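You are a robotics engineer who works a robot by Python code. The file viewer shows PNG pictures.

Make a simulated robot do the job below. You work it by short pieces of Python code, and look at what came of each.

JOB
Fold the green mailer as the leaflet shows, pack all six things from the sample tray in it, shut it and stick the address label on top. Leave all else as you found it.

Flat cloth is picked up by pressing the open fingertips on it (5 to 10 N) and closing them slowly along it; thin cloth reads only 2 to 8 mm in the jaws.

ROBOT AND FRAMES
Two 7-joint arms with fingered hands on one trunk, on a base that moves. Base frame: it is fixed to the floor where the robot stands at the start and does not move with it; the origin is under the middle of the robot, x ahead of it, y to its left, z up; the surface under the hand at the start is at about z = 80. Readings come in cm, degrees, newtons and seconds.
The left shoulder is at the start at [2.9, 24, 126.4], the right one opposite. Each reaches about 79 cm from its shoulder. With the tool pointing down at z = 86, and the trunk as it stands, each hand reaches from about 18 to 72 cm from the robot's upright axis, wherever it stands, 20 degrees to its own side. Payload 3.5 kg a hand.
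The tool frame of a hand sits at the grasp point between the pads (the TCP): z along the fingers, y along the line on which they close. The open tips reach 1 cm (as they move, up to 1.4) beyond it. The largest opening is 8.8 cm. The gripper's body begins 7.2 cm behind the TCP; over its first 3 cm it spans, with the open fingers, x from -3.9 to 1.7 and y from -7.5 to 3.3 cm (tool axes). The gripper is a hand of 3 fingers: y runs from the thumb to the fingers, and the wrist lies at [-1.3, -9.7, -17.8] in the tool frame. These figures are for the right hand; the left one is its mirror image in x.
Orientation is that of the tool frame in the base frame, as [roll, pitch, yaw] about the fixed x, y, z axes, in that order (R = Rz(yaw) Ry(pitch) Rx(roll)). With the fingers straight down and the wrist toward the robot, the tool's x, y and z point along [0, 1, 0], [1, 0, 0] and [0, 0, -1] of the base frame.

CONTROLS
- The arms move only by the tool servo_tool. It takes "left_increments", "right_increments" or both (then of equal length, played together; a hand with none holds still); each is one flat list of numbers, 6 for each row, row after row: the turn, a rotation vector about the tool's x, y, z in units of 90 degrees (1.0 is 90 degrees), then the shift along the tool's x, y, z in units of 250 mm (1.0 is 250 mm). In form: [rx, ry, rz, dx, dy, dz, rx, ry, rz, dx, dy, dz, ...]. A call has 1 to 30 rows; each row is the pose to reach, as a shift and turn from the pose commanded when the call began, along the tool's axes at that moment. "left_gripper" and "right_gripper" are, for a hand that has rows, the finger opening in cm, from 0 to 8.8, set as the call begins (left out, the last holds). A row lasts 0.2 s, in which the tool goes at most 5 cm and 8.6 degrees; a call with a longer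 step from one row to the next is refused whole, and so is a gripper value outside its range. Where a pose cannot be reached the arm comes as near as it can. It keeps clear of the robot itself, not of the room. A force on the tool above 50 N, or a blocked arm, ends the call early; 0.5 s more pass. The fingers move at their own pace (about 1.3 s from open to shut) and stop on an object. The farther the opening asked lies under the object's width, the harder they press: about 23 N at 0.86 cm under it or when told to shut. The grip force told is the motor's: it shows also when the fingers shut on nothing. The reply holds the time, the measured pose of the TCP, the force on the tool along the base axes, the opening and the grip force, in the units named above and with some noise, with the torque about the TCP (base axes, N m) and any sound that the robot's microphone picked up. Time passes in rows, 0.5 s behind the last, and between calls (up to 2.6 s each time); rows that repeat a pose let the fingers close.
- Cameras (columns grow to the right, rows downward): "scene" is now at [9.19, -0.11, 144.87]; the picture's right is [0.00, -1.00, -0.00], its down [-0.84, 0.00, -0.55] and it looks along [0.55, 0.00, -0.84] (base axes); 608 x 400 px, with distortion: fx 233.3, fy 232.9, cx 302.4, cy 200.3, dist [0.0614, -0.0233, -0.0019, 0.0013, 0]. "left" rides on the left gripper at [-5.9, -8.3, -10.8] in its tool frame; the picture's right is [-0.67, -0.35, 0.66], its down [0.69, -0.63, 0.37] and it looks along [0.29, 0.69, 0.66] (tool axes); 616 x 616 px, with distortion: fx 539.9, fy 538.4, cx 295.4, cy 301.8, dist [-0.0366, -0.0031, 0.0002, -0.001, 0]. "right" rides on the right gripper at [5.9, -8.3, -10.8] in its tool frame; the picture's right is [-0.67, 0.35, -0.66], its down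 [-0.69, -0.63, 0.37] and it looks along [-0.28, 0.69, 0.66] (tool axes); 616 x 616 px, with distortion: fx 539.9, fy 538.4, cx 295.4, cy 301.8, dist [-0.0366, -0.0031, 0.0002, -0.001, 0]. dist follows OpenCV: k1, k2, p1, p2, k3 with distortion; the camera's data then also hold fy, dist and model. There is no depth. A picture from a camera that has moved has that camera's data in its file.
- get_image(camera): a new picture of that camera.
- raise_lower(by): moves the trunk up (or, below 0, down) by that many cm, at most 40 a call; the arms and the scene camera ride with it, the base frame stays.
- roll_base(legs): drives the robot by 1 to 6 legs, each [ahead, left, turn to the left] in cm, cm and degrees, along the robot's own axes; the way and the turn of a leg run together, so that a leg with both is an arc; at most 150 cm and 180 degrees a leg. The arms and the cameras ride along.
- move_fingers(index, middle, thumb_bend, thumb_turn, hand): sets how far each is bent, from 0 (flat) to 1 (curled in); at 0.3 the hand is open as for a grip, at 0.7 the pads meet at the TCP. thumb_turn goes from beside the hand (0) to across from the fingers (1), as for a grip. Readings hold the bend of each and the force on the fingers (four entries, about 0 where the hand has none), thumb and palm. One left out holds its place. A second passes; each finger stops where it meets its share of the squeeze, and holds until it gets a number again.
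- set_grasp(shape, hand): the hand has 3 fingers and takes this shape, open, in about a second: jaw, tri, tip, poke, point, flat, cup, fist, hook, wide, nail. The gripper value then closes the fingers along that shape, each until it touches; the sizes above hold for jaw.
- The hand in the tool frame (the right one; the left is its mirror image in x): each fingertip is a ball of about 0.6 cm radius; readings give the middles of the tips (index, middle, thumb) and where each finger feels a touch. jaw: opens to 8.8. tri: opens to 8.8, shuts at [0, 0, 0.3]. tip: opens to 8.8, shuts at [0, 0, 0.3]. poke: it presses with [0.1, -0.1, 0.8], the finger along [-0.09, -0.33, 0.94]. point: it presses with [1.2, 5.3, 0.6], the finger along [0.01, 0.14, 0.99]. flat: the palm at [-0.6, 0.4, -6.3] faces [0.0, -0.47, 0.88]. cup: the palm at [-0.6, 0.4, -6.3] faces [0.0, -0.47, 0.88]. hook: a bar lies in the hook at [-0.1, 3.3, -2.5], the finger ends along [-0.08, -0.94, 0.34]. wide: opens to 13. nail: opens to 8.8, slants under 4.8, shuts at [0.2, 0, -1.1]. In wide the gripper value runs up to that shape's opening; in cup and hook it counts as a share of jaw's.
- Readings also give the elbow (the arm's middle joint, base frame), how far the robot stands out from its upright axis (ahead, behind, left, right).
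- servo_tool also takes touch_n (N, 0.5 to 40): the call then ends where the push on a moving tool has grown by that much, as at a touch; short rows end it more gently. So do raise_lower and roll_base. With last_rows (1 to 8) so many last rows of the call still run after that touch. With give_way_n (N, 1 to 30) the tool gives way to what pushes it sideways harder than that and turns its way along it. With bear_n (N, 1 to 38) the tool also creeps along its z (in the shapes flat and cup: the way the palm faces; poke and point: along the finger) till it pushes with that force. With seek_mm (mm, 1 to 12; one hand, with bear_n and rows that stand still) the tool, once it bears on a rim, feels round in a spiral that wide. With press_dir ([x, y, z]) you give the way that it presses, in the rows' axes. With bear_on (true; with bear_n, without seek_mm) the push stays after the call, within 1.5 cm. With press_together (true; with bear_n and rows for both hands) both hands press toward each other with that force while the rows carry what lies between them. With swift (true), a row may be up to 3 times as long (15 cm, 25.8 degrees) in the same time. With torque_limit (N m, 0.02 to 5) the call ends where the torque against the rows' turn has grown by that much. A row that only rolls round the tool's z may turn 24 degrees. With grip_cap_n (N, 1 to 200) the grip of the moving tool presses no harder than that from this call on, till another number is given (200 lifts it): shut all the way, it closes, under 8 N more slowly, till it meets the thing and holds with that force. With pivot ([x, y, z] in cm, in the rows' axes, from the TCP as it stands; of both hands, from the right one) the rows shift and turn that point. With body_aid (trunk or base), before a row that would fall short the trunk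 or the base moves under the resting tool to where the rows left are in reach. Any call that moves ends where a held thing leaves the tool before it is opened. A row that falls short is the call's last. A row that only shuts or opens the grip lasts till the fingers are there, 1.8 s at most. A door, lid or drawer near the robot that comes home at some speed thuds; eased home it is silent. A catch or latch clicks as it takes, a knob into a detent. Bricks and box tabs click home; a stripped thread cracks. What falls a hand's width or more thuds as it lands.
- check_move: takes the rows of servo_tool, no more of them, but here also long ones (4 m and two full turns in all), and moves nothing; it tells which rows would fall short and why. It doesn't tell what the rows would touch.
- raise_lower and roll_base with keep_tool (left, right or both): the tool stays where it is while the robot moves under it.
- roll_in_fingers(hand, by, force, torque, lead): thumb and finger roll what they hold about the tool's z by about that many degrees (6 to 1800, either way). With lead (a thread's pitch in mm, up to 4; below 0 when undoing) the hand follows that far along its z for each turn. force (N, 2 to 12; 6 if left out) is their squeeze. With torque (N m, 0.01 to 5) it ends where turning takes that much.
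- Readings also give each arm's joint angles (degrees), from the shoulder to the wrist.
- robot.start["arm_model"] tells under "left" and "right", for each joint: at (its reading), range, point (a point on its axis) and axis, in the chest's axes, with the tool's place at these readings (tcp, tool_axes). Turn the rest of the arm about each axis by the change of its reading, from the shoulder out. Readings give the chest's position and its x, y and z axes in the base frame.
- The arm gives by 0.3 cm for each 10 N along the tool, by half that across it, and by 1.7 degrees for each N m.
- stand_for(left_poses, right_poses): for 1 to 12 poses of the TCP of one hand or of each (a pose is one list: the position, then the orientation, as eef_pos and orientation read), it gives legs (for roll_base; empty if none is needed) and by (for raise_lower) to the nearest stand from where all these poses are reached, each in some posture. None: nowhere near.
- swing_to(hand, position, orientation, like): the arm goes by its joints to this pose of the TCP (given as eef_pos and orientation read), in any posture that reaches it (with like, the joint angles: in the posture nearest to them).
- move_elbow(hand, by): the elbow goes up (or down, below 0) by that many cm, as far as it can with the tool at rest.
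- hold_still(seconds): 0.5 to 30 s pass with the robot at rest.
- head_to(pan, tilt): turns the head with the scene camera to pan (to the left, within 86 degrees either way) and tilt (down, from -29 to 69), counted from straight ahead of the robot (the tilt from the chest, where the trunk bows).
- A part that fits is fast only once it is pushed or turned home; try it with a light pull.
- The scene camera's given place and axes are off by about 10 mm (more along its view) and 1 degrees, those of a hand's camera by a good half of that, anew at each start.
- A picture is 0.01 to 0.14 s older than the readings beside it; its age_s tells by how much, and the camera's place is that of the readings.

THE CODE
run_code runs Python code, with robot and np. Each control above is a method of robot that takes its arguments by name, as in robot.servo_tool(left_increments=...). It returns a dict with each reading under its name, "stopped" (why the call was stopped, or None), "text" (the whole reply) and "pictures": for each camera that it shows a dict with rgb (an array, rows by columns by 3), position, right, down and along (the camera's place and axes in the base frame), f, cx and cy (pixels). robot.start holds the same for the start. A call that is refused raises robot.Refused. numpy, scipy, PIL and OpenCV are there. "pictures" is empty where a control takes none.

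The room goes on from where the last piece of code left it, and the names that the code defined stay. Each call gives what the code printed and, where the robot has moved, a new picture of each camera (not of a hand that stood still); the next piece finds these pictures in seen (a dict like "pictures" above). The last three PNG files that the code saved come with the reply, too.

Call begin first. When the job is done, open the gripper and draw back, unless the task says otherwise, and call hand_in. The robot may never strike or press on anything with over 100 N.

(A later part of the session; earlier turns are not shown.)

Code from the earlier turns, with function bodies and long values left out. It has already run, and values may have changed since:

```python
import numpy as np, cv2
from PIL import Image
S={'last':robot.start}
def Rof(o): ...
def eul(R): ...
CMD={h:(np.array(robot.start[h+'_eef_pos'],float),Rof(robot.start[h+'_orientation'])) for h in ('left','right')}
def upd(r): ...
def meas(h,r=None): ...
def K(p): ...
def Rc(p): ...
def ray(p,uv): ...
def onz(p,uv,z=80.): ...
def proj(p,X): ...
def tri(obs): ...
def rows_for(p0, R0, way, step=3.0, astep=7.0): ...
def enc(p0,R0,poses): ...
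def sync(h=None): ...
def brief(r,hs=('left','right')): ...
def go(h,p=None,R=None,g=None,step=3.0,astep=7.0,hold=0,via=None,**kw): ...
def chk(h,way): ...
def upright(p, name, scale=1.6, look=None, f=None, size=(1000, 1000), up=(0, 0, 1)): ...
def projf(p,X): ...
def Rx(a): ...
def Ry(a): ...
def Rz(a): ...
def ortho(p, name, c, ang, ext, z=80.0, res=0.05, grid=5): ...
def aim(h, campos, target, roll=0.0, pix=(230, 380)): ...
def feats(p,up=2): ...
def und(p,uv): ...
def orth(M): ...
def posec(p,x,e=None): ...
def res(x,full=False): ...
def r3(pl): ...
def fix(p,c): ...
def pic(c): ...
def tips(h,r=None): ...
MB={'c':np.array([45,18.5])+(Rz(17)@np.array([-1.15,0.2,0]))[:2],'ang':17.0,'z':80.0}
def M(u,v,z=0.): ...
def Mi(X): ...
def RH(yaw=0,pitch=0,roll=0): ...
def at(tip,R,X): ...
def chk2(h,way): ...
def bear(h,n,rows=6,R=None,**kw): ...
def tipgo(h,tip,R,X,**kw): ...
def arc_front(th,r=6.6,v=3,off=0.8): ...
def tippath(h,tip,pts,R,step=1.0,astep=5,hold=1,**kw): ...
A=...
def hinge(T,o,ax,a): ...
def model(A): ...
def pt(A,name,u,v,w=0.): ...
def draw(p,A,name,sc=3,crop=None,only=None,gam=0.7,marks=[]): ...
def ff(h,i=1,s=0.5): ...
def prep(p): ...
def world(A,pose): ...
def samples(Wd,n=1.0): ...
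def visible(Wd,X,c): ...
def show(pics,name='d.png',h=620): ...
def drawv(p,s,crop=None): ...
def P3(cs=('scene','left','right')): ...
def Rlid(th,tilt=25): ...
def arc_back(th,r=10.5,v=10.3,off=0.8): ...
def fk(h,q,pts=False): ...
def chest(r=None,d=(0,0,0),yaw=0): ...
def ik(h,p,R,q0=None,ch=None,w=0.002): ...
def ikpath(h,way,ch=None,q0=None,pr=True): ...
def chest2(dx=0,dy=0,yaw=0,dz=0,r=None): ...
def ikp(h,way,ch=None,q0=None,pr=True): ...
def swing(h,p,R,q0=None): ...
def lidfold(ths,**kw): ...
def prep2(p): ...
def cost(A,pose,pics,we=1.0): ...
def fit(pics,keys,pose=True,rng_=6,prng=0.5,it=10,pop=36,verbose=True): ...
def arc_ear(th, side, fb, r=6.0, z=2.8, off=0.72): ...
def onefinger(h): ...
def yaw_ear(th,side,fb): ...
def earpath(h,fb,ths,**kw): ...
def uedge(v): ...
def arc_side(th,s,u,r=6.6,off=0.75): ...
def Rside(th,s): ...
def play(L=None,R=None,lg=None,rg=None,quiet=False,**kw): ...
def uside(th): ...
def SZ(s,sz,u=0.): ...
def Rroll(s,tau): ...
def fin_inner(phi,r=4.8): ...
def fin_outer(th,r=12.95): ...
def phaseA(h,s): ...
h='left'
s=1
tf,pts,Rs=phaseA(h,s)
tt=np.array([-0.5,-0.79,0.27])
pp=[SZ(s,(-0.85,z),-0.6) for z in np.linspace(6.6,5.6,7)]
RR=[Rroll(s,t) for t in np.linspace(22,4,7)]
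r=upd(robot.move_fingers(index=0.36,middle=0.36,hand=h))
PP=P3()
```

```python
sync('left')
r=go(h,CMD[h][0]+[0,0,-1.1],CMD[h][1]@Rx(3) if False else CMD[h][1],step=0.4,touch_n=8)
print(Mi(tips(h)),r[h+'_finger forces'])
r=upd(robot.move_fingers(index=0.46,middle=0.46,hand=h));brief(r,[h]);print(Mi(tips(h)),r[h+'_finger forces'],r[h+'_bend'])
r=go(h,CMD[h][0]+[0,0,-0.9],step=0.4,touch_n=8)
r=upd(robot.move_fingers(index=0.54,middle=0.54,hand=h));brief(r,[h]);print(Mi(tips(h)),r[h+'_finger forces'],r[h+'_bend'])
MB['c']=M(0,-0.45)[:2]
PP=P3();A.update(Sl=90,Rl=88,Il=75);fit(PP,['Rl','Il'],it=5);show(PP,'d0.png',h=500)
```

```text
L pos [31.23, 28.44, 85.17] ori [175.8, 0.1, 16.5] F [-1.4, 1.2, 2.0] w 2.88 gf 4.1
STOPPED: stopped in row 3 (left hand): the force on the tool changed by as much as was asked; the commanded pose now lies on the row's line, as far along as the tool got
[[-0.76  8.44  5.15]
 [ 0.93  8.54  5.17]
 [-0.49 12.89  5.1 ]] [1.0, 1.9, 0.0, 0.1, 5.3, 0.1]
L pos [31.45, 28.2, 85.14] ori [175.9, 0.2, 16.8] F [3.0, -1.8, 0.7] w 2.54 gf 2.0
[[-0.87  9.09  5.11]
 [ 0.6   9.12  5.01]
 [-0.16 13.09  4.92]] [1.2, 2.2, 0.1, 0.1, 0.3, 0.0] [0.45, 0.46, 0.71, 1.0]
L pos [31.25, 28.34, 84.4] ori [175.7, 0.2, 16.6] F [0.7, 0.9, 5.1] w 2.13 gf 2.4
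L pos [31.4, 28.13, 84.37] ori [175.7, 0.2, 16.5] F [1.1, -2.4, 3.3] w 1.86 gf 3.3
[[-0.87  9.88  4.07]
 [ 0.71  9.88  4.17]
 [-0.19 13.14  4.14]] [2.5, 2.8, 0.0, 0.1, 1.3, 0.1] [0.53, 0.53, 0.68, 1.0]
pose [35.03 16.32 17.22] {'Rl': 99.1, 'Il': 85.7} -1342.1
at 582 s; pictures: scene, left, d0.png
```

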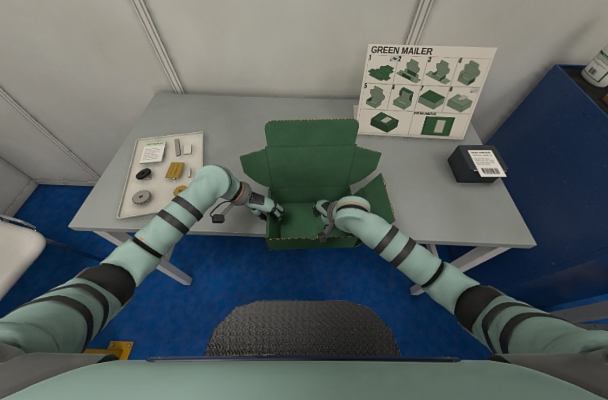

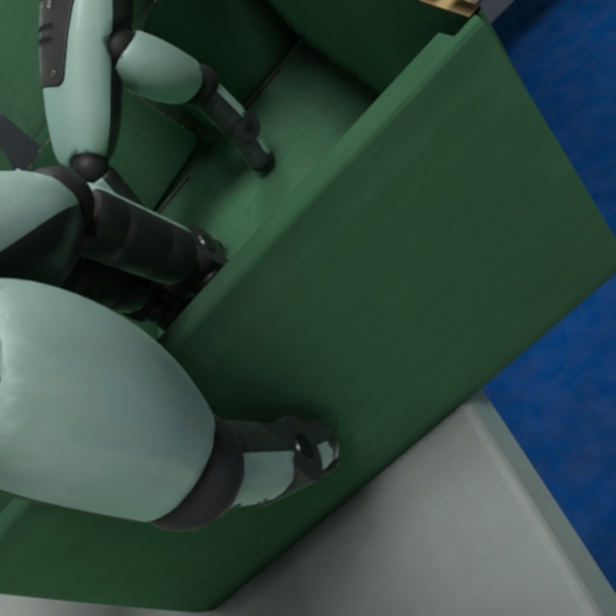

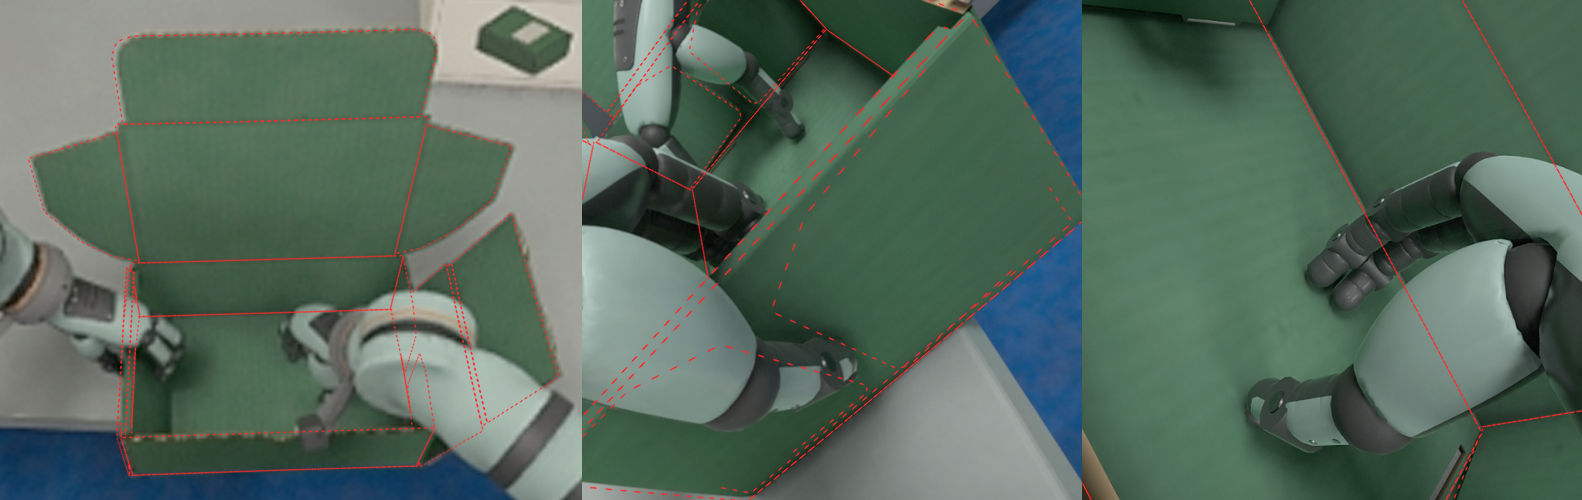

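```python
for b in (0.60,0.66,0.74):
    r=upd(robot.move_fingers(index=b,middle=b,hand=h));brief(r,[h]);print(Mi(tips(h))[:,1:].ravel(),r[h+'_finger forces'],r[h+'_bend'])
    print([l for l in r['text'].split('\n') if not l.startswith(('left','right','trunk','robot','stands','chest','head','time'))])
r=upd(robot.hold_still(seconds=3));brief(r,[h])
PP=P3();Image.fromarray(draw(PP[2],None,None,sc=2,crop=(0,0,400,200),gam=0.5)).save('d0.png')
```

```text
L pos [31.32, 28.23, 84.48] ori [175.6, 0.1, 16.4] F [1.0, -1.4, 5.9] w 1.58 gf 14.7
[10.04  4.35  9.97  4.15 13.08  4.11] [7.5, 8.8, 0.1, 0.0, 13.3, 0.1] [0.53, 0.53, 0.73, 1.0]
[]
L pos [31.41, 27.96, 84.38] ori [175.5, 0.1, 16.4] F [1.2, -5.7, 7.2] w 1.62 gf 9.9
[10.02  3.94 10.13  3.92 13.13  3.86] [6.9, 6.6, 0.1, 0.0, 6.3, 0.0] [0.54, 0.55, 0.72, 1.0]
[]
L pos [31.45, 27.94, 84.38] ori [175.4, 0.0, 16.6] F [1.8, -6.8, 6.9] w 1.56 gf 12.4
[10.19  4.08 10.1   3.92 13.13  3.99] [7.2, 9.4, 0.0, 0.1, 7.9, 0.0] [0.55, 0.55, 0.68, 1.0]
[]
L pos [31.44, 27.96, 84.39] ori [175.4, 0.0, 16.7] F [0.9, -6.0, 6.3] w 1.56 gf 12.2
at 589 s; pictures: scene, d0.png
```

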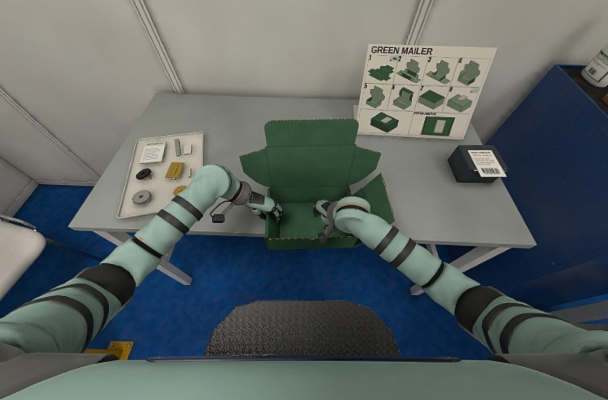

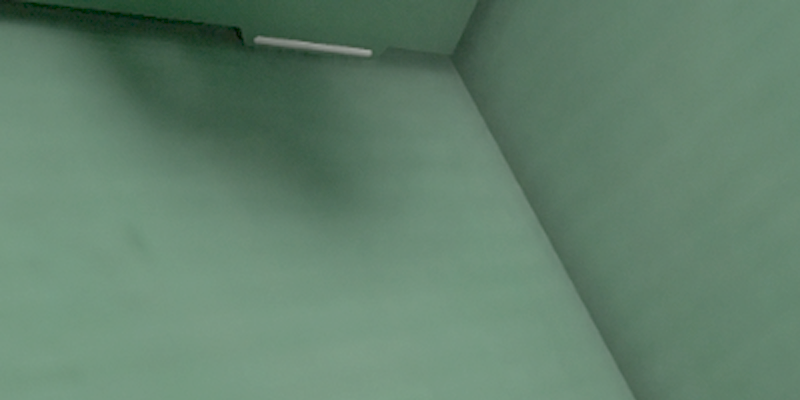

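```python
rp=PP[2]
for uv in [(127,20),(185,26.5),(227,27),(122,23),(190,26)]: print(uv,Mi(onz(rp,uv,80.3)))
print(S['last']['text'])
```

```text
(127, 20) [3.18 9.2  0.3 ]
(185, 26.5) [5.72 9.22 0.3 ]
(227, 27) [8.07 9.46 0.3 ]
(122, 23) [2.9  9.05 0.3 ]
(190, 26) [5.99 9.27 0.3 ]
time_s: 588.5
left_eef_pos: [31.44, 27.96, 84.39]
left_orientation: [175.4, 0.0, 16.7]
left_contact_force: [0.9, -6.0, 6.3]
left_mean force: [1.84, -6.37, 6.73]
left_moment: [-0.21, -0.08, -0.03]
left_grip_width: 1.56
left_finger_force: 12.2
left_shape: fingers
left_bend: [0.55, 0.55, 0.68, 1.0]
left_finger forces: [7.0, 9.4, 0.0, 0.0, 8.0, 0.0]
left_fingertips: [[-0.65, 1.94, 0.46], [0.96, 2.0, 0.62], [0.22, -1.01, 0.31]]
left_touch: [[-0.54, 1.65, 0.53], [0.97, 1.76, 0.73], [0.2, -0.47, 0.29]]
left_joint angles: [26.5, 26.3, -30.2, 85.5, 94.9, -84.5, -37.1]
left_elbow: [1.68, 45.78, 102.26]
right_eef_pos: [36.71, 12.96, 81.31]
right_orientation: [179.6, 0.1, 131.6]
right_contact_force: [0.8, 1.4, 12.6]
right_mean force: [0.14, 1.46, 13.82]
right_still pressing with: 14
right_moment: [0.03, -0.03, 0.11]
right_grip_width: 4.08
right_finger_force: 0.1
right_shape: jaw
right_bend: [0.51, 0.52, 0.5, 1.0]
right_finger forces: [2.6, 4.6, 0.0, 0.0, 5.5, 0.0]
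right_fingertips: [[0.57, 2.62, 0.3], [-0.91, 2.56, 0.24], [-0.02, -2.63, 0.19]]
right_touch: [[0.96, 2.78, 1.0], [-0.71, 2.53, 1.01], [0.35, -3.01, 0.86]]
right_joint angles: [20.9, 21.0, -43.1, 95.7, 31.9, -70.0, 45.0]
right_elbow: [16.08, -19.67, 99.88]
trunk travel left (down, up): [-33.8, 11.7]
robot x, y, heading: [-6.43, 7.64, 15.2]
stands out: [48.7, 25.3, 42.4, 39.5]
chest position: [-8.17, 7.14, 126.31]
chest axes: [[0.9641, 0.2628, -0.0378], [-0.2629, 0.9648, 0.0007], [0.0366, 0.0093, 0.9993]]
head pan, tilt: [0.0, 54.5]
at 589 s; pictures: none, as the robot has not moved
```

```python
r=upd(robot.move_fingers(index=0.42,middle=0.42,hand=h));brief(r,[h]);sync(h)
print(Mi(tips(h))[:,1:].ravel(),r[h+'_finger forces'])
p,R=CMD[h];pm=Mi(p)
r=go(h,M(0,pm[1]+0.15,2.6),Rroll(s,0),step=0.3,astep=1,touch_n=10)
print(Mi(tips(h))[:,1:].ravel(),r[h+'_finger forces'])
```

```text
L pos [31.33, 28.54, 84.18] ori [176.0, 0.2, 16.7] F [-0.8, 3.5, 0.4] w 2.46 gf 3.5
[ 9.26  3.94  8.51  3.87 13.22  4.09] [1.4, 0.1, 0.0, 0.0, 5.1, 0.0]
L pos [31.17, 28.32, 82.67] ori [179.8, -0.1, 16.9] F [1.6, -0.9, 1.4] w 2.7 gf 0.9
[ 9.15  2.19  8.99  1.99 13.23  2.55] [1.5, 0.2, 0.0, 0.0, 0.0, 0.0]
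at 592 s; pictures: scene, left
```

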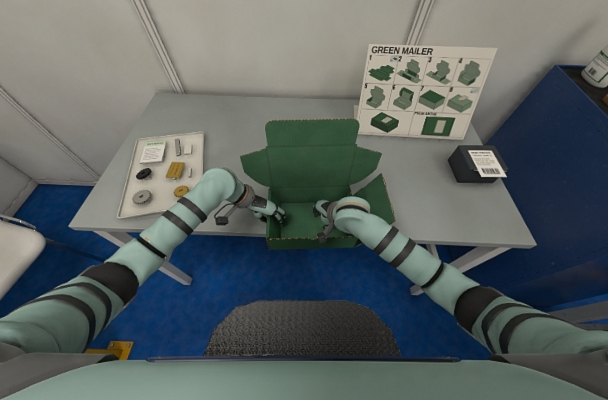

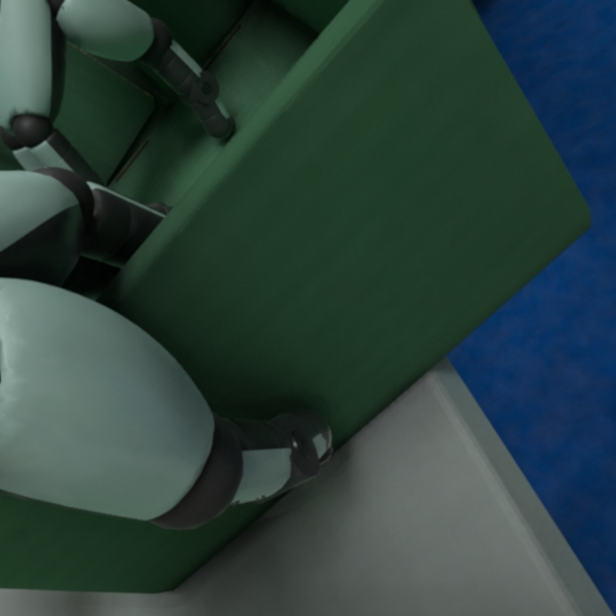

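```python
def extra(r): return [l for l in r['text'].split('\n') if not l.startswith(('left_','right_','trunk','robot','stands','chest','head','time','left joints','right joints'))]
r=go(h,g=0,hold=8);print(Mi(tips(h))[:,1:].ravel(),r[h+'_finger forces'],r[h+'_bend'],extra(r))
PP=P3();Image.fromarray(draw(PP[2],None,None,sc=2,crop=(0,0,400,200),gam=0.5)).save('d0.png')
```

```text
L pos [31.17, 28.57, 82.47] ori [179.9, 0.0, 16.8] F [-2.0, 4.5, -0.4] w 3.07 gf 22.9
[ 9.47  1.94  9.47  2.18 12.74  2.42] [7.1, 4.5, 0.0, 0.0, 17.0, 0.1] [0.43, 0.45, 0.75, 1.0] []
at 594 s; pictures: scene, d0.png
```

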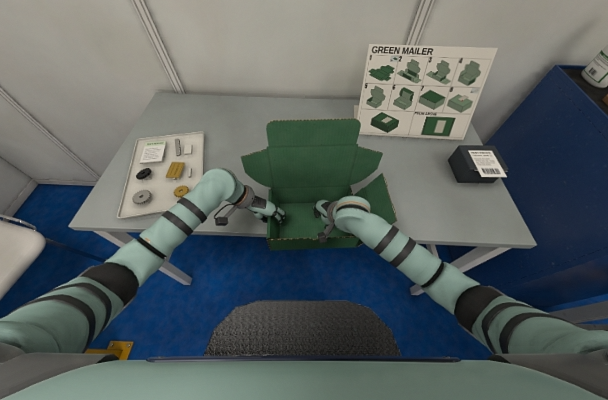

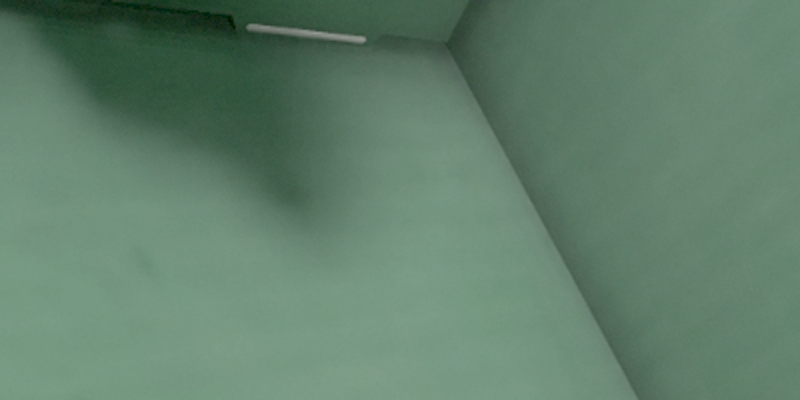

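```python
for b in (0.8,0.8):
    r=upd(robot.move_fingers(index=b,middle=b,hand=h));brief(r,[h]);print(Mi(tips(h))[:,1:].ravel(),r[h+'_finger forces'],r[h+'_bend'],extra(r))
PP=P3();Image.fromarray(draw(PP[2],None,None,sc=2,crop=(0,0,400,200),gam=0.5)).save('d0.png')
fit(PP,[],it=6,prng=0.3)
```

```text
L pos [31.18, 28.56, 82.47] ori [179.9, -0.1, 16.8] F [-2.5, 5.3, 0.1] w 1.66 gf 14.1
[ 9.51  1.97  9.64  2.02 12.65  2.45] [4.9, 7.1, 0.1, 0.1, 17.4, 0.1] [0.45, 0.46, 0.75, 1.0] []
L pos [31.18, 28.53, 82.48] ori [179.9, -0.1, 16.8] F [-1.6, 3.1, -0.6] w 1.56 gf 15.2
[ 9.71  2.1   9.69  1.95 12.76  2.38] [5.2, 7.7, 0.1, 0.0, 17.7, 0.0] [0.46, 0.47, 0.75, 1.0] []
pose [35.05 16.03 17.36] {} -1297.9
at 596 s; pictures: scene, left, d0.png
```

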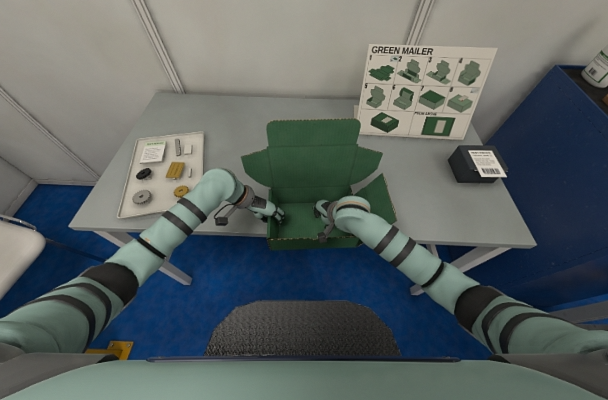

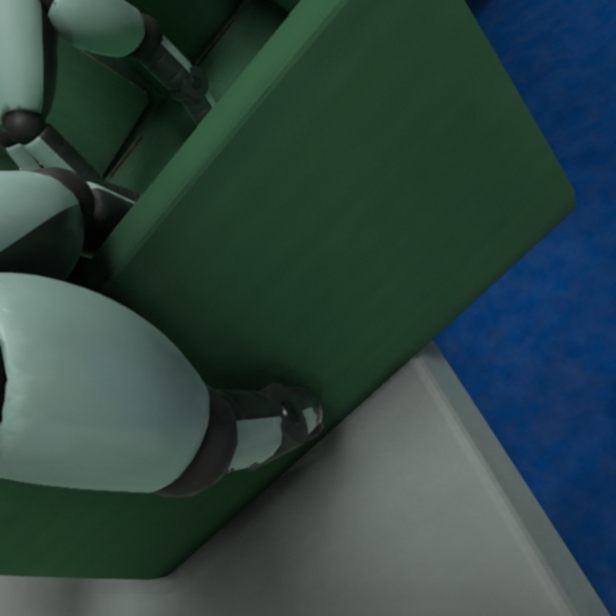

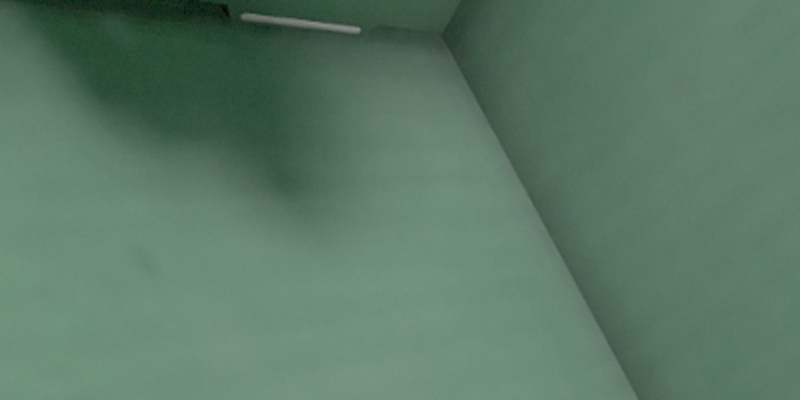

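```python
sync(h)
ev=Rz(MB['ang'])@np.array([0,1.,0])
for k in range(4):
    r=go(h,CMD[h][0]+ev*0.2,hold=1,quiet=True)
    print('mv',r[h+'_contact_force'],r[h+'_finger forces'],extra(r))
    r=upd(robot.move_fingers(index=0.8,middle=0.8,hand=h));print(Mi(tips(h))[:,1:].ravel(),r[h+'_contact_force'],r[h+'_finger forces'],r[h+'_bend'],extra(r))
    if 'click' in r['text']: break
PP=P3();Image.fromarray(draw(PP[2],None,None,sc=2,crop=(0,0,400,200),gam=0.5)).save('d0.png')
```

```text
mv [-0.9, 1.7, -0.3] [5.4, 7.8, 0.0, 0.1, 15.5, 0.1] []
[10.2   2.15 10.3   1.99 12.9   2.36] [-1.7, 2.4, 0.0] [5.8, 8.1, 0.1, 0.0, 16.2, 0.1] [0.48, 0.48, 0.75, 1.0] []
mv [1.5, -2.6, -0.6] [6.5, 8.1, 0.0, 0.1, 11.6, 0.0] []
[10.63  2.11 10.69  2.12 13.1   2.58] [1.3, -2.9, -0.1] [6.6, 7.8, 0.0, 0.0, 11.8, 0.1] [0.49, 0.5, 0.74, 1.0] []
mv [1.4, -2.8, -0.3] [7.0, 7.7, 0.0, 0.0, 10.9, 0.0] []
[11.16  2.28 11.25  2.32 13.23  2.75] [1.1, -2.3, -0.4] [6.8, 7.2, 0.0, 0.0, 10.8, 0.2] [0.51, 0.51, 0.74, 1.0] []
mv [1.3, -3.9, -0.9] [7.3, 7.1, 0.0, 0.1, 10.4, 0.2] []
[11.47  2.1  11.5   1.92 13.24  2.66] [2.0, -3.6, -0.7] [7.0, 7.2, 0.0, 0.0, 10.5, 0.3] [0.52, 0.53, 0.73, 1.0] []
at 603 s; pictures: scene, left, d0.png
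```

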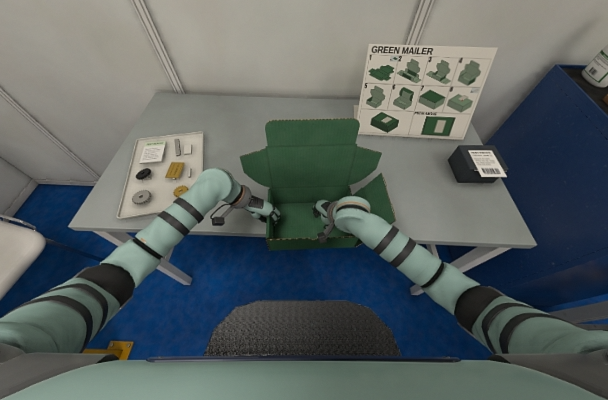

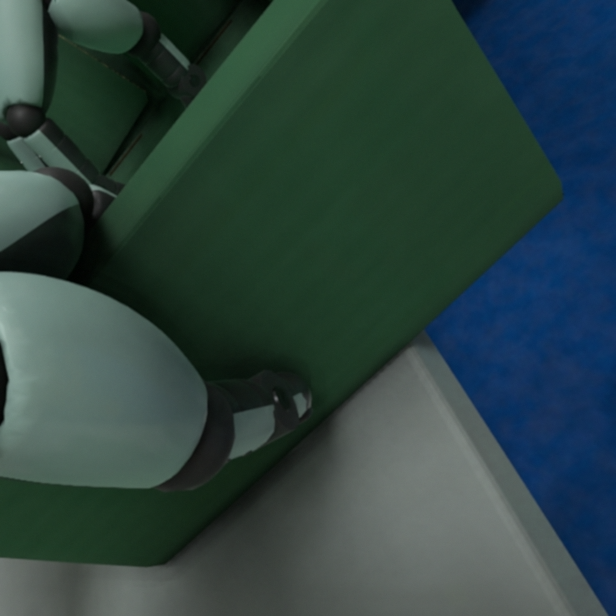

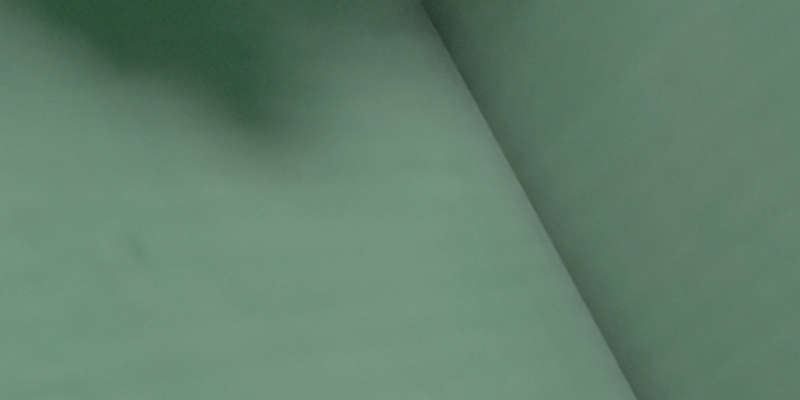

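```python
for k in range(3):
    r=upd(robot.move_fingers(index=0.8,middle=0.8,hand=h));print(Mi(tips(h))[:,1:].ravel(),r[h+'_contact_force'],r[h+'_finger forces'],r[h+'_bend'],extra(r))
r=go('right',CMD['right'][0]+[0,0,3],quiet=True);print(extra(r))
r=go('right',M(0,-1,9),RH(75,0),step=2);print(extra(r))
rp=pic('right');v=upright(rp,'d0.png',look=M(0,12,2),f=1000,size=(1100,700))
Image.fromarray(np.clip((v['rgb']/255.)**0.55*255,0,255).astype(np.uint8)).save('d0.png')
```

```text
[11.49  2.23 11.44  2.05 13.18  2.8 ] [1.2, -2.9, -0.6] [8.0, 7.5, 0.1, 0.0, 12.6, 0.1] [0.53, 0.53, 0.73, 1.0] []
[11.55  2.26 11.6   2.12 13.17  2.8 ] [1.1, -2.7, -1.1] [8.5, 7.6, 0.0, 0.0, 13.0, 0.1] [0.53, 0.53, 0.73, 1.0] []
[11.55  2.26 11.6   2.12 13.17  2.8 ] [0.6, -2.9, -0.6] [8.4, 7.5, 0.1, 0.0, 12.9, 0.0] [0.53, 0.53, 0.73, 1.0] []
[]
R pos [35.41, 15.02, 88.6] ori [-179.9, -0.2, -177.7] F [-0.2, -0.1, 0.0] w 3.86 gf 0.1
[]
at 609 s; pictures: scene, right, d0.png
```

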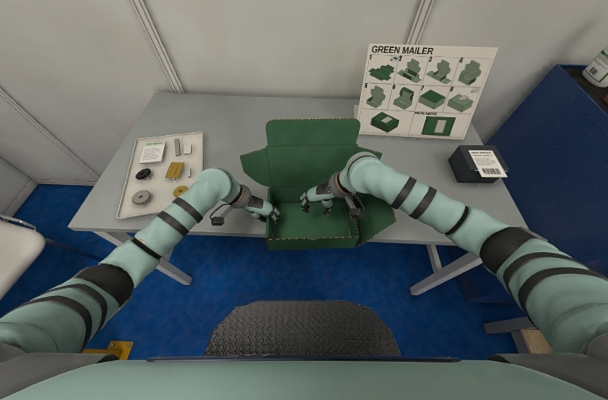

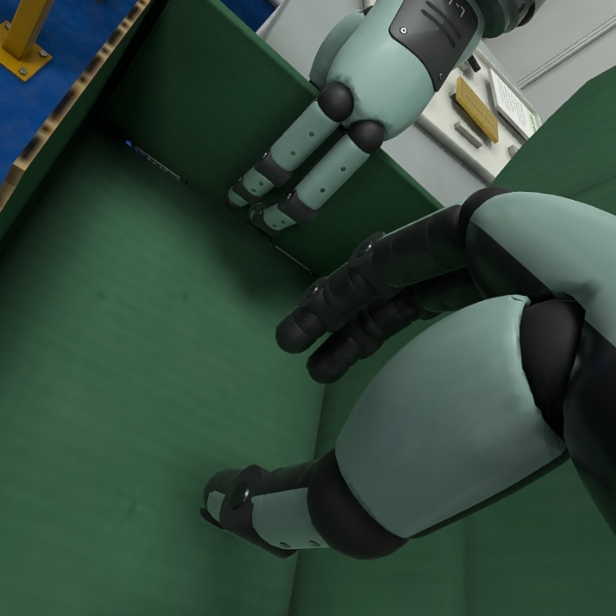

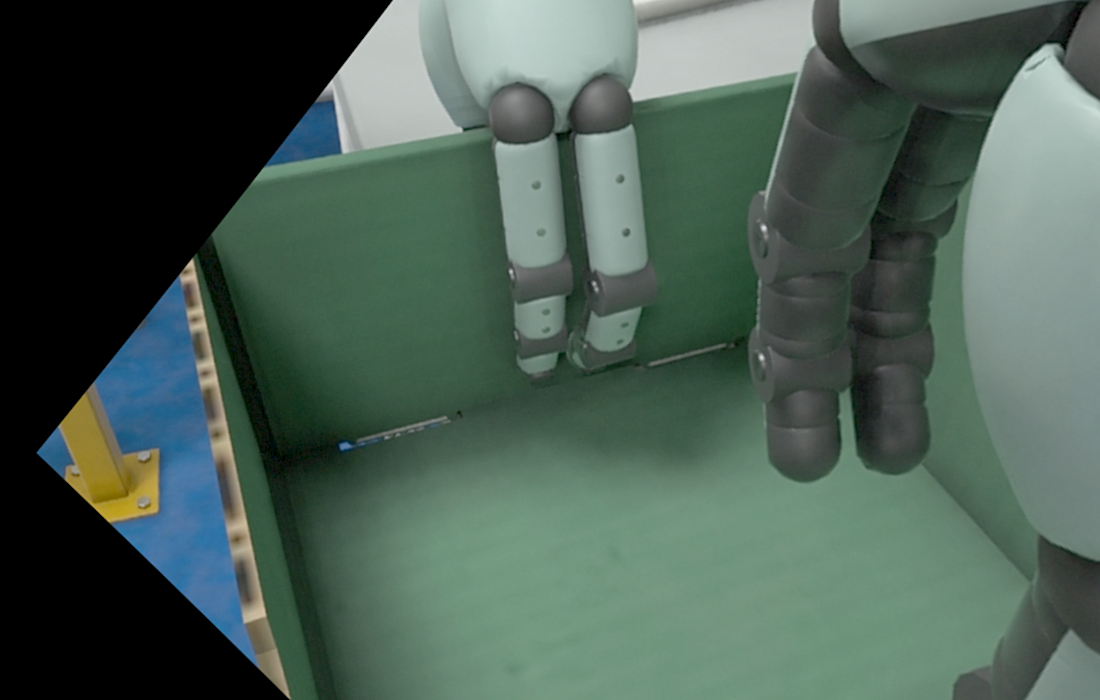

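```python
for b in (0.5,0.42,0.3):
    r=upd(robot.move_fingers(index=b,middle=b,hand=h));print(Mi(tips(h))[:,1:].ravel(),r[h+'_contact_force'],r[h+'_finger forces'],extra(r))
r=upd(robot.move_fingers(thumb_bend=0.55,hand=h));print(r[h+'_finger forces'],extra(r))
upd(robot.hold_still(seconds=2))
rp=pic('right');v=upright(rp,None,look=M(0,12,2),f=1000,size=(1100,600))
Image.fromarray(np.clip((v['rgb']/255.)**0.55*255,0,255).astype(np.uint8)).save('d0.png')
```

```text
[11.34  2.19 11.23  2.07 13.54  2.84] [-0.3, -0.6, 0.8] [0.3, 0.2, 0.0, 0.0, 0.9, 0.0] ['heard: click, click']
[10.43  2.21 10.16  2.38 13.48  2.7 ] [-0.2, -0.3, -0.4] [0.1, 0.0, 0.0, 0.1, 0.4, 0.0] []
[ 9.04  2.46  8.95  2.23 13.48  2.7 ] [0.3, 1.0, -0.2] [0.1, 0.0, 0.1, 0.0, 0.4, 0.2] []
[0.1, 0.1, 0.0, 0.0, 0.0, 0.0] []
at 616 s; pictures: scene, left, d0.png
```

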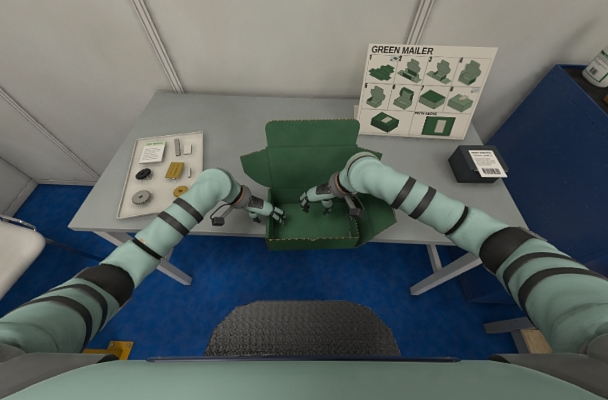

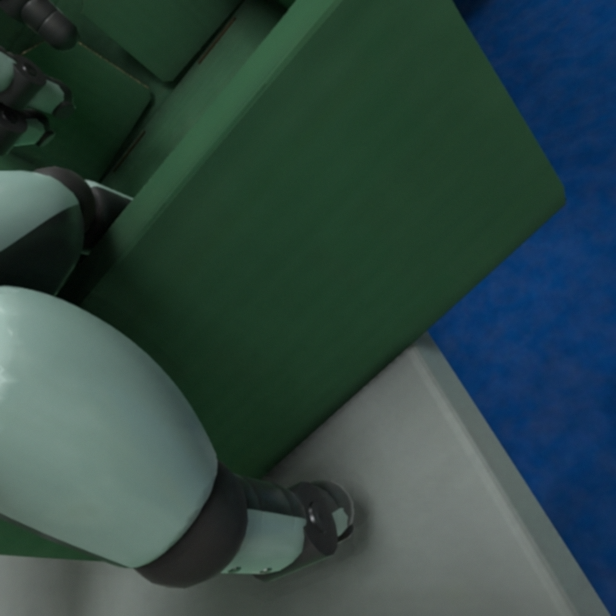

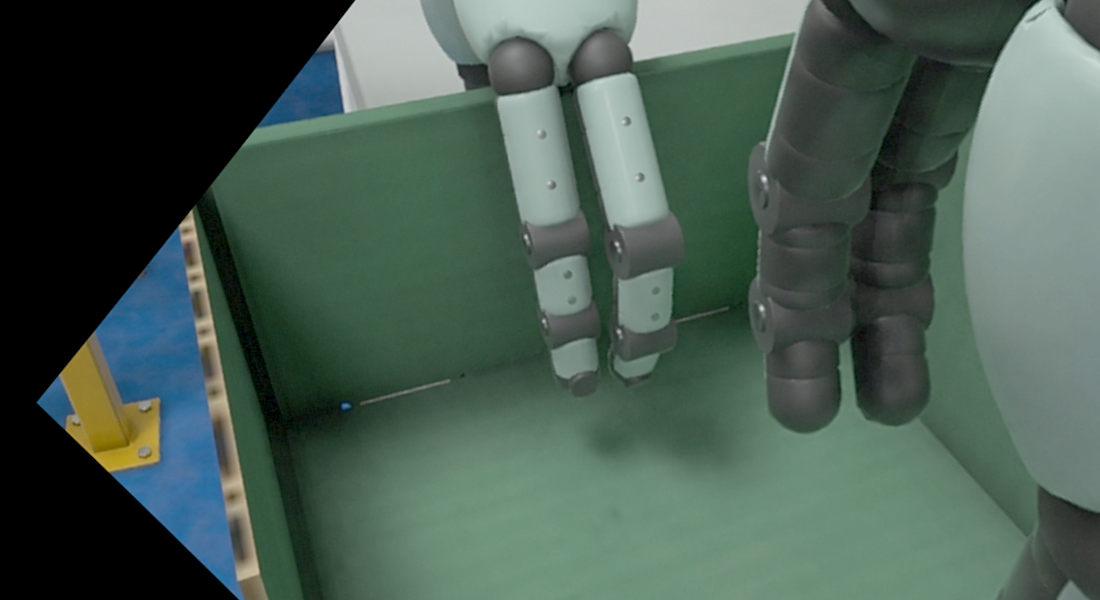

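```python
sync()
r=go('left',CMD['left'][0]+[0,0,12],step=2,quiet=True)
r=go('right',M(-1,-3,21),RH(75,0),quiet=True)
r=go('right',M(-2,-32,21),RH(85,-10),quiet=True)
upd(robot.set_grasp(shape='jaw',hand='left'))
RHL2=RH(-25)
r=go('left',M(0,6,16),RHL2,g=4,hold=3,quiet=True)
A.update(Sl=90,Rl=90,Il=90,eBl=90,eFl=90)
PP=P3();fit(PP,['Sr','B','F','Sl'],it=8);show(PP,'d0.png',h=500)
```

```text
pose [35.   15.78 17.32] {'Sr': 63.4, 'B': 85.5, 'F': 89.8, 'Sl': 88.1} -2145.0
at 626 s; pictures: scene, right, left, d0.png
```

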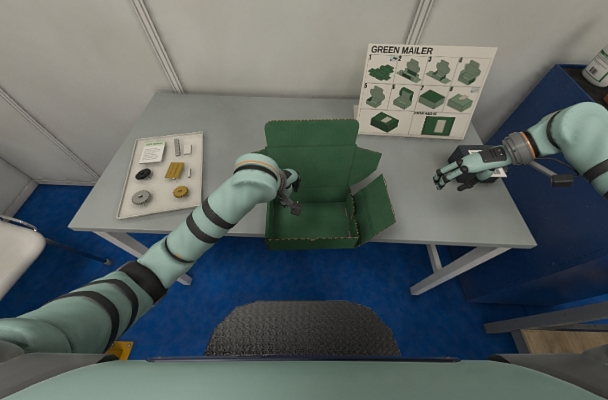

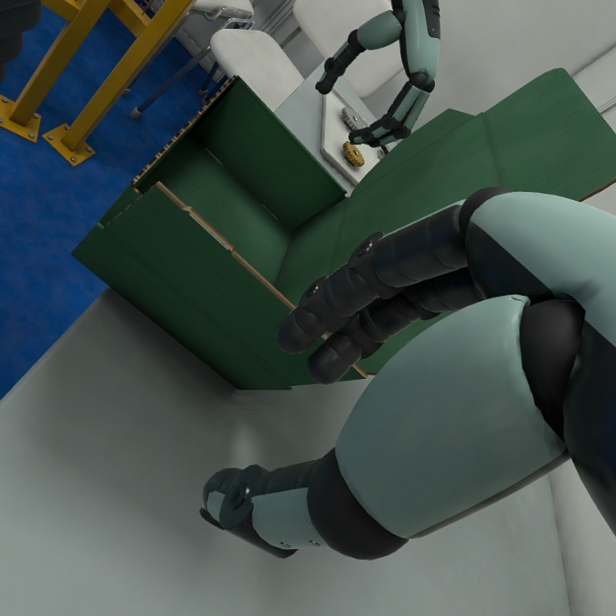

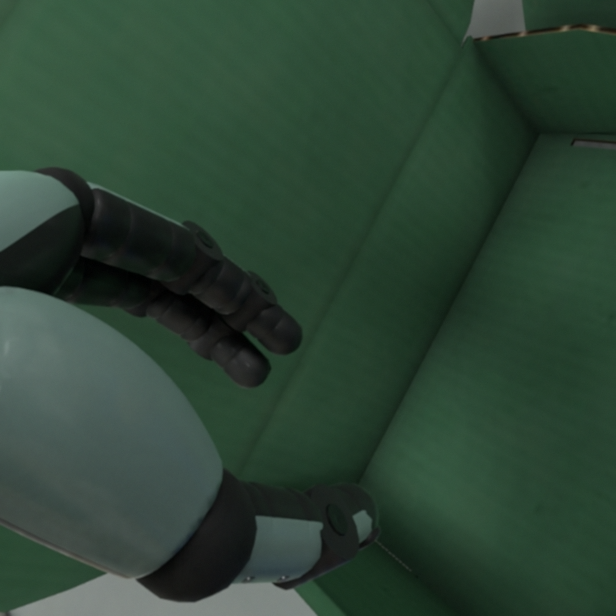

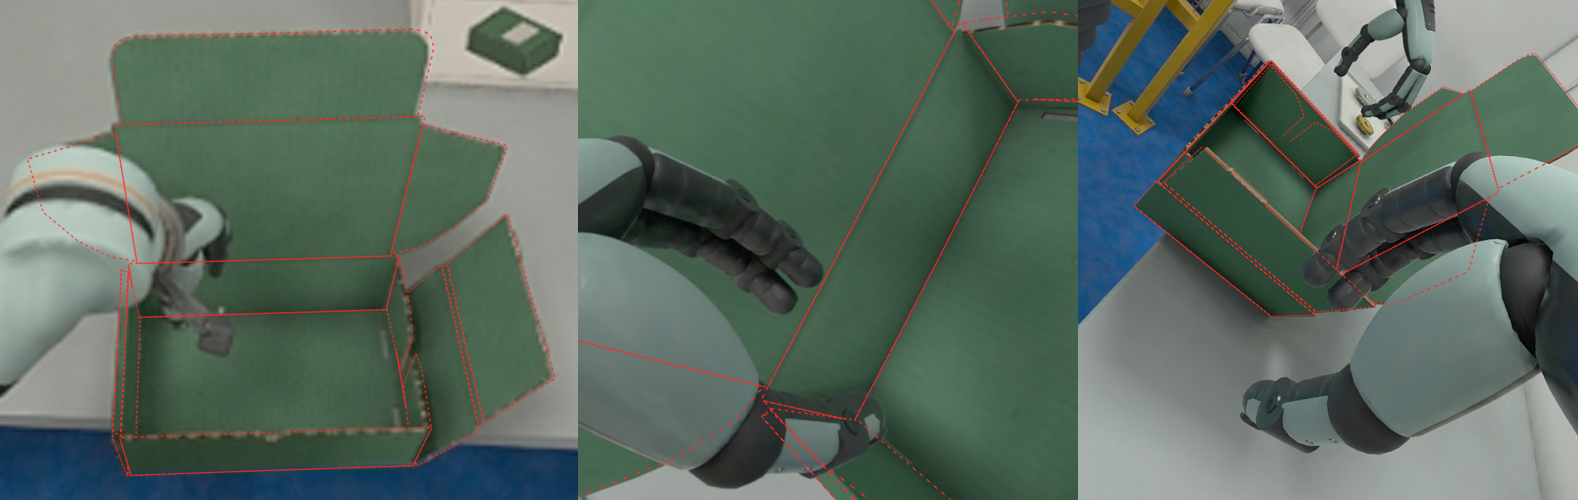

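```python
A['Sl']=90
r=go('left',M(0.5,3.5,3),RHL2,step=2,via=[(M(0.5,3.5,14),RHL2)],quiet=True)
r=go('left',M(0.5,3.5,1.5),RHL2,step=0.5,quiet=True)
r=bear('left',16);print(Mi(tips('left')),r['left_finger forces'])
h='right';s=-1
tf,pts,Rs=phaseA(h,s)
pts=[(p[0],p[1]+s*0.15,p[2]) for p in pts]
chk2(h,[(at(tf,Q,M(*X)),Q) for X,Q in list(zip(pts,Rs))[::3]])
r=tipgo(h,tf,Rs[0],np.array(pts[0])+[0,s*4,0])
r=tippath(h,tf,pts[:15],Rs[:15],step=0.9)
print(Mi(tips(h)),r[h+'_finger forces'],r['left_contact_force'])
r=tippath(h,tf,pts[15:],Rs[15:],step=0.7,touch_n=8)
print(Mi(tips(h)),r[h+'_finger forces'],r[h+'_bend'],r['left_contact_force'])
PP=P3();A.update(Sr=90,Rr=55,Ir=35);fit(PP,['Rr','Ir'],pose=False);show(PP,'d0.png',h=500)
```

```text
L pos [34.41, 19.17, 81.21] ori [180.0, 0.0, 82.5] F [-0.8, 0.7, 15.9] w 3.95 gf 0.0
[[ 2.52  1.87  0.88]
 [ 3.16  3.19  0.8 ]
 [-1.92  4.44  0.9 ]] [4.1, 0.7, 0.0, 0.1, 11.4, 0.0]
[[ 0.47  5.6  -0.11]
 [-0.99  5.6   0.12]
 [ 0.2  -0.74  0.27]]
every row is in reach
R pos [43.4, -12.78, 87.63] ori [138.8, 0.1, -162.9] F [-0.3, 0.1, -0.2] w 4.77 gf 0.0
  >> right hand out of reach, approached as far as the arm can: row 6 (row 6: joint 5 at its end (1 is at the shoulder); short by 1.6 cm and 4.0 degrees)
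R pos [39.1, 1.82, 89.49] ori [151.4, 0.0, -162.8] F [0.0, 0.0, 4.3] w 4.77 gf 1.9
[[ -0.7   -9.68  12.27]
 [  0.99  -9.42  11.75]
 [ -0.45 -15.07   8.9 ]] [0.0, 3.3, 0.1, 0.0, 0.0, 0.0] [0.1, 0.7, 16.4]
R pos [38.54, 3.37, 86.87] ori [155.5, -0.1, -162.7] F [0.2, -0.3, 2.1] w 4.86 gf 0.9
[[ -0.83  -7.82   9.36]
 [  0.54  -7.27   9.48]
 [ -0.52 -13.46   6.32]] [2.0, 0.0, 0.0, 0.0, 0.1, 0.0] [0.24, 0.22, 0.72, 1.0] [0.7, -0.1, 15.8]
pose [35.   15.78 17.32] {'Rr': 51.6, 'Ir': 35.0} -1407.0
at 643 s; pictures: scene, right, left, d0.png
```

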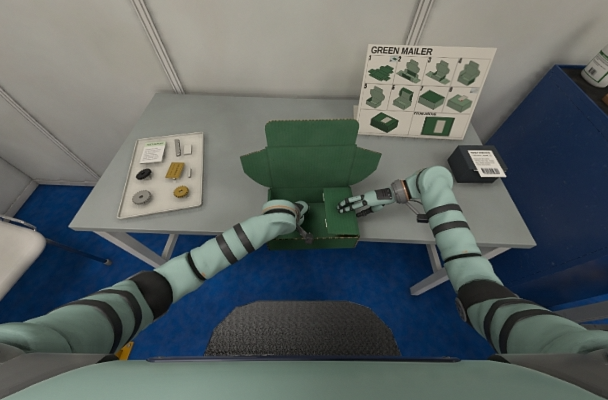

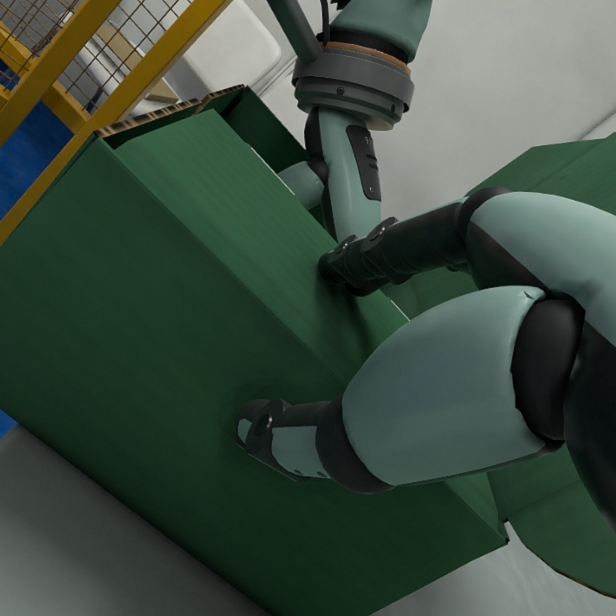

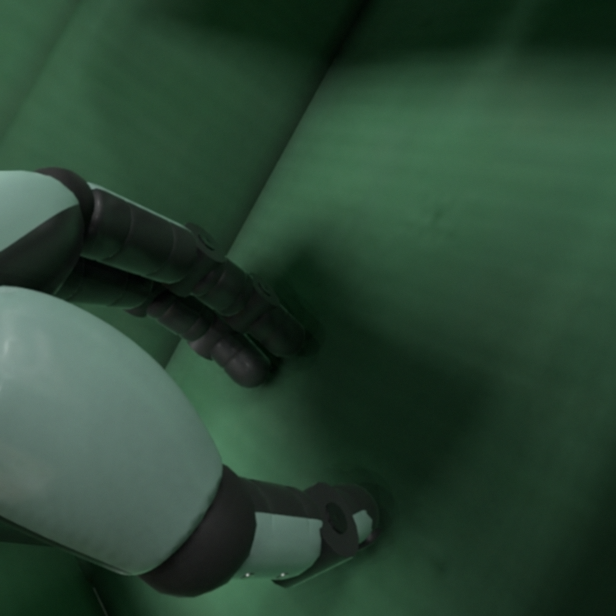

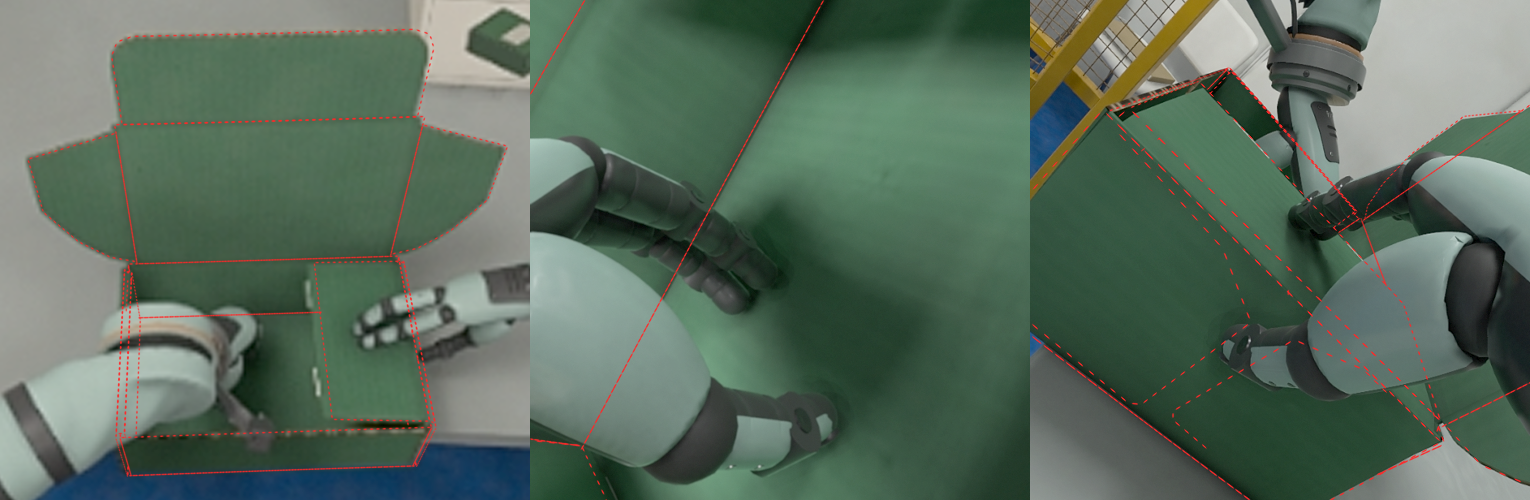

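```python
tt=np.array(S['last'][h+'_fingertips'][2]);print(tt)
pp=[SZ(s,(-0.85,z),-0.3) for z in np.linspace(6.3,5.6,7)];RR=[Rroll(s,t) for t in np.linspace(22,3,7)]
r=tippath(h,tt,pp,RR,step=0.5,astep=3,touch_n=8)
def st(r): print(Mi(tips(h))[:,1:].ravel(),r[h+'_contact_force'],r[h+'_finger forces'],r[h+'_bend'],extra(r))
st(r)
r=upd(robot.move_fingers(index=0.36,middle=0.36,hand=h));st(r)
r=go(h,CMD[h][0]+[0,0,-1.0],step=0.4,quiet=True);st(r)
r=upd(robot.move_fingers(index=0.42,middle=0.42,hand=h));st(r)
r=go(h,CMD[h][0]+[0,0,-2.0],Rroll(s,0),step=0.3,astep=1,quiet=True);st(r)
PP=P3();A.update(Sr=90,Rr=85,Ir=70);show(PP,'d0.png',h=500)
```

```text
[ 0.2  -0.74  0.27]
R pos [38.53, 3.82, 85.99] ori [176.6, 0.0, -162.7] F [-0.5, 2.4, 1.3] w 4.64 gf 1.7
[ -7.13   6.31  -6.74   6.19 -13.19   5.68] [-0.5, 2.4, 1.3] [1.2, 1.2, 0.1, 0.0, 0.2, 0.0] [0.26, 0.25, 0.72, 1.0] []
[ -7.51   5.99  -7.7    5.76 -12.9    5.87] [0.9, -1.8, 0.3] [0.0, 3.1, 0.0, 0.0, 5.9, 0.0] [0.28, 0.31, 0.7, 1.0] []
[ -7.42   5.09  -7.86   4.88 -13.01   4.78] [-0.4, 0.8, 2.6] [0.1, 2.9, 0.0, 0.1, 0.0, 0.0] [0.28, 0.34, 0.72, 1.0] []
[ -8.51   4.74  -8.46   4.75 -13.05   4.45] [-1.1, 4.2, 0.0] [1.5, 1.8, 0.0, 0.1, 0.0, 0.0] [0.4, 0.4, 0.73, 1.0] []
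[ -8.88   2.82  -9.33   2.86 -13.18   2.73] [0.1, 2.2, 2.4] [0.1, 2.7, 0.0, 0.0, 0.0, 0.1] [0.42, 0.46, 0.73, 1.0] []
at 653 s; pictures: scene, right, d0.png
```

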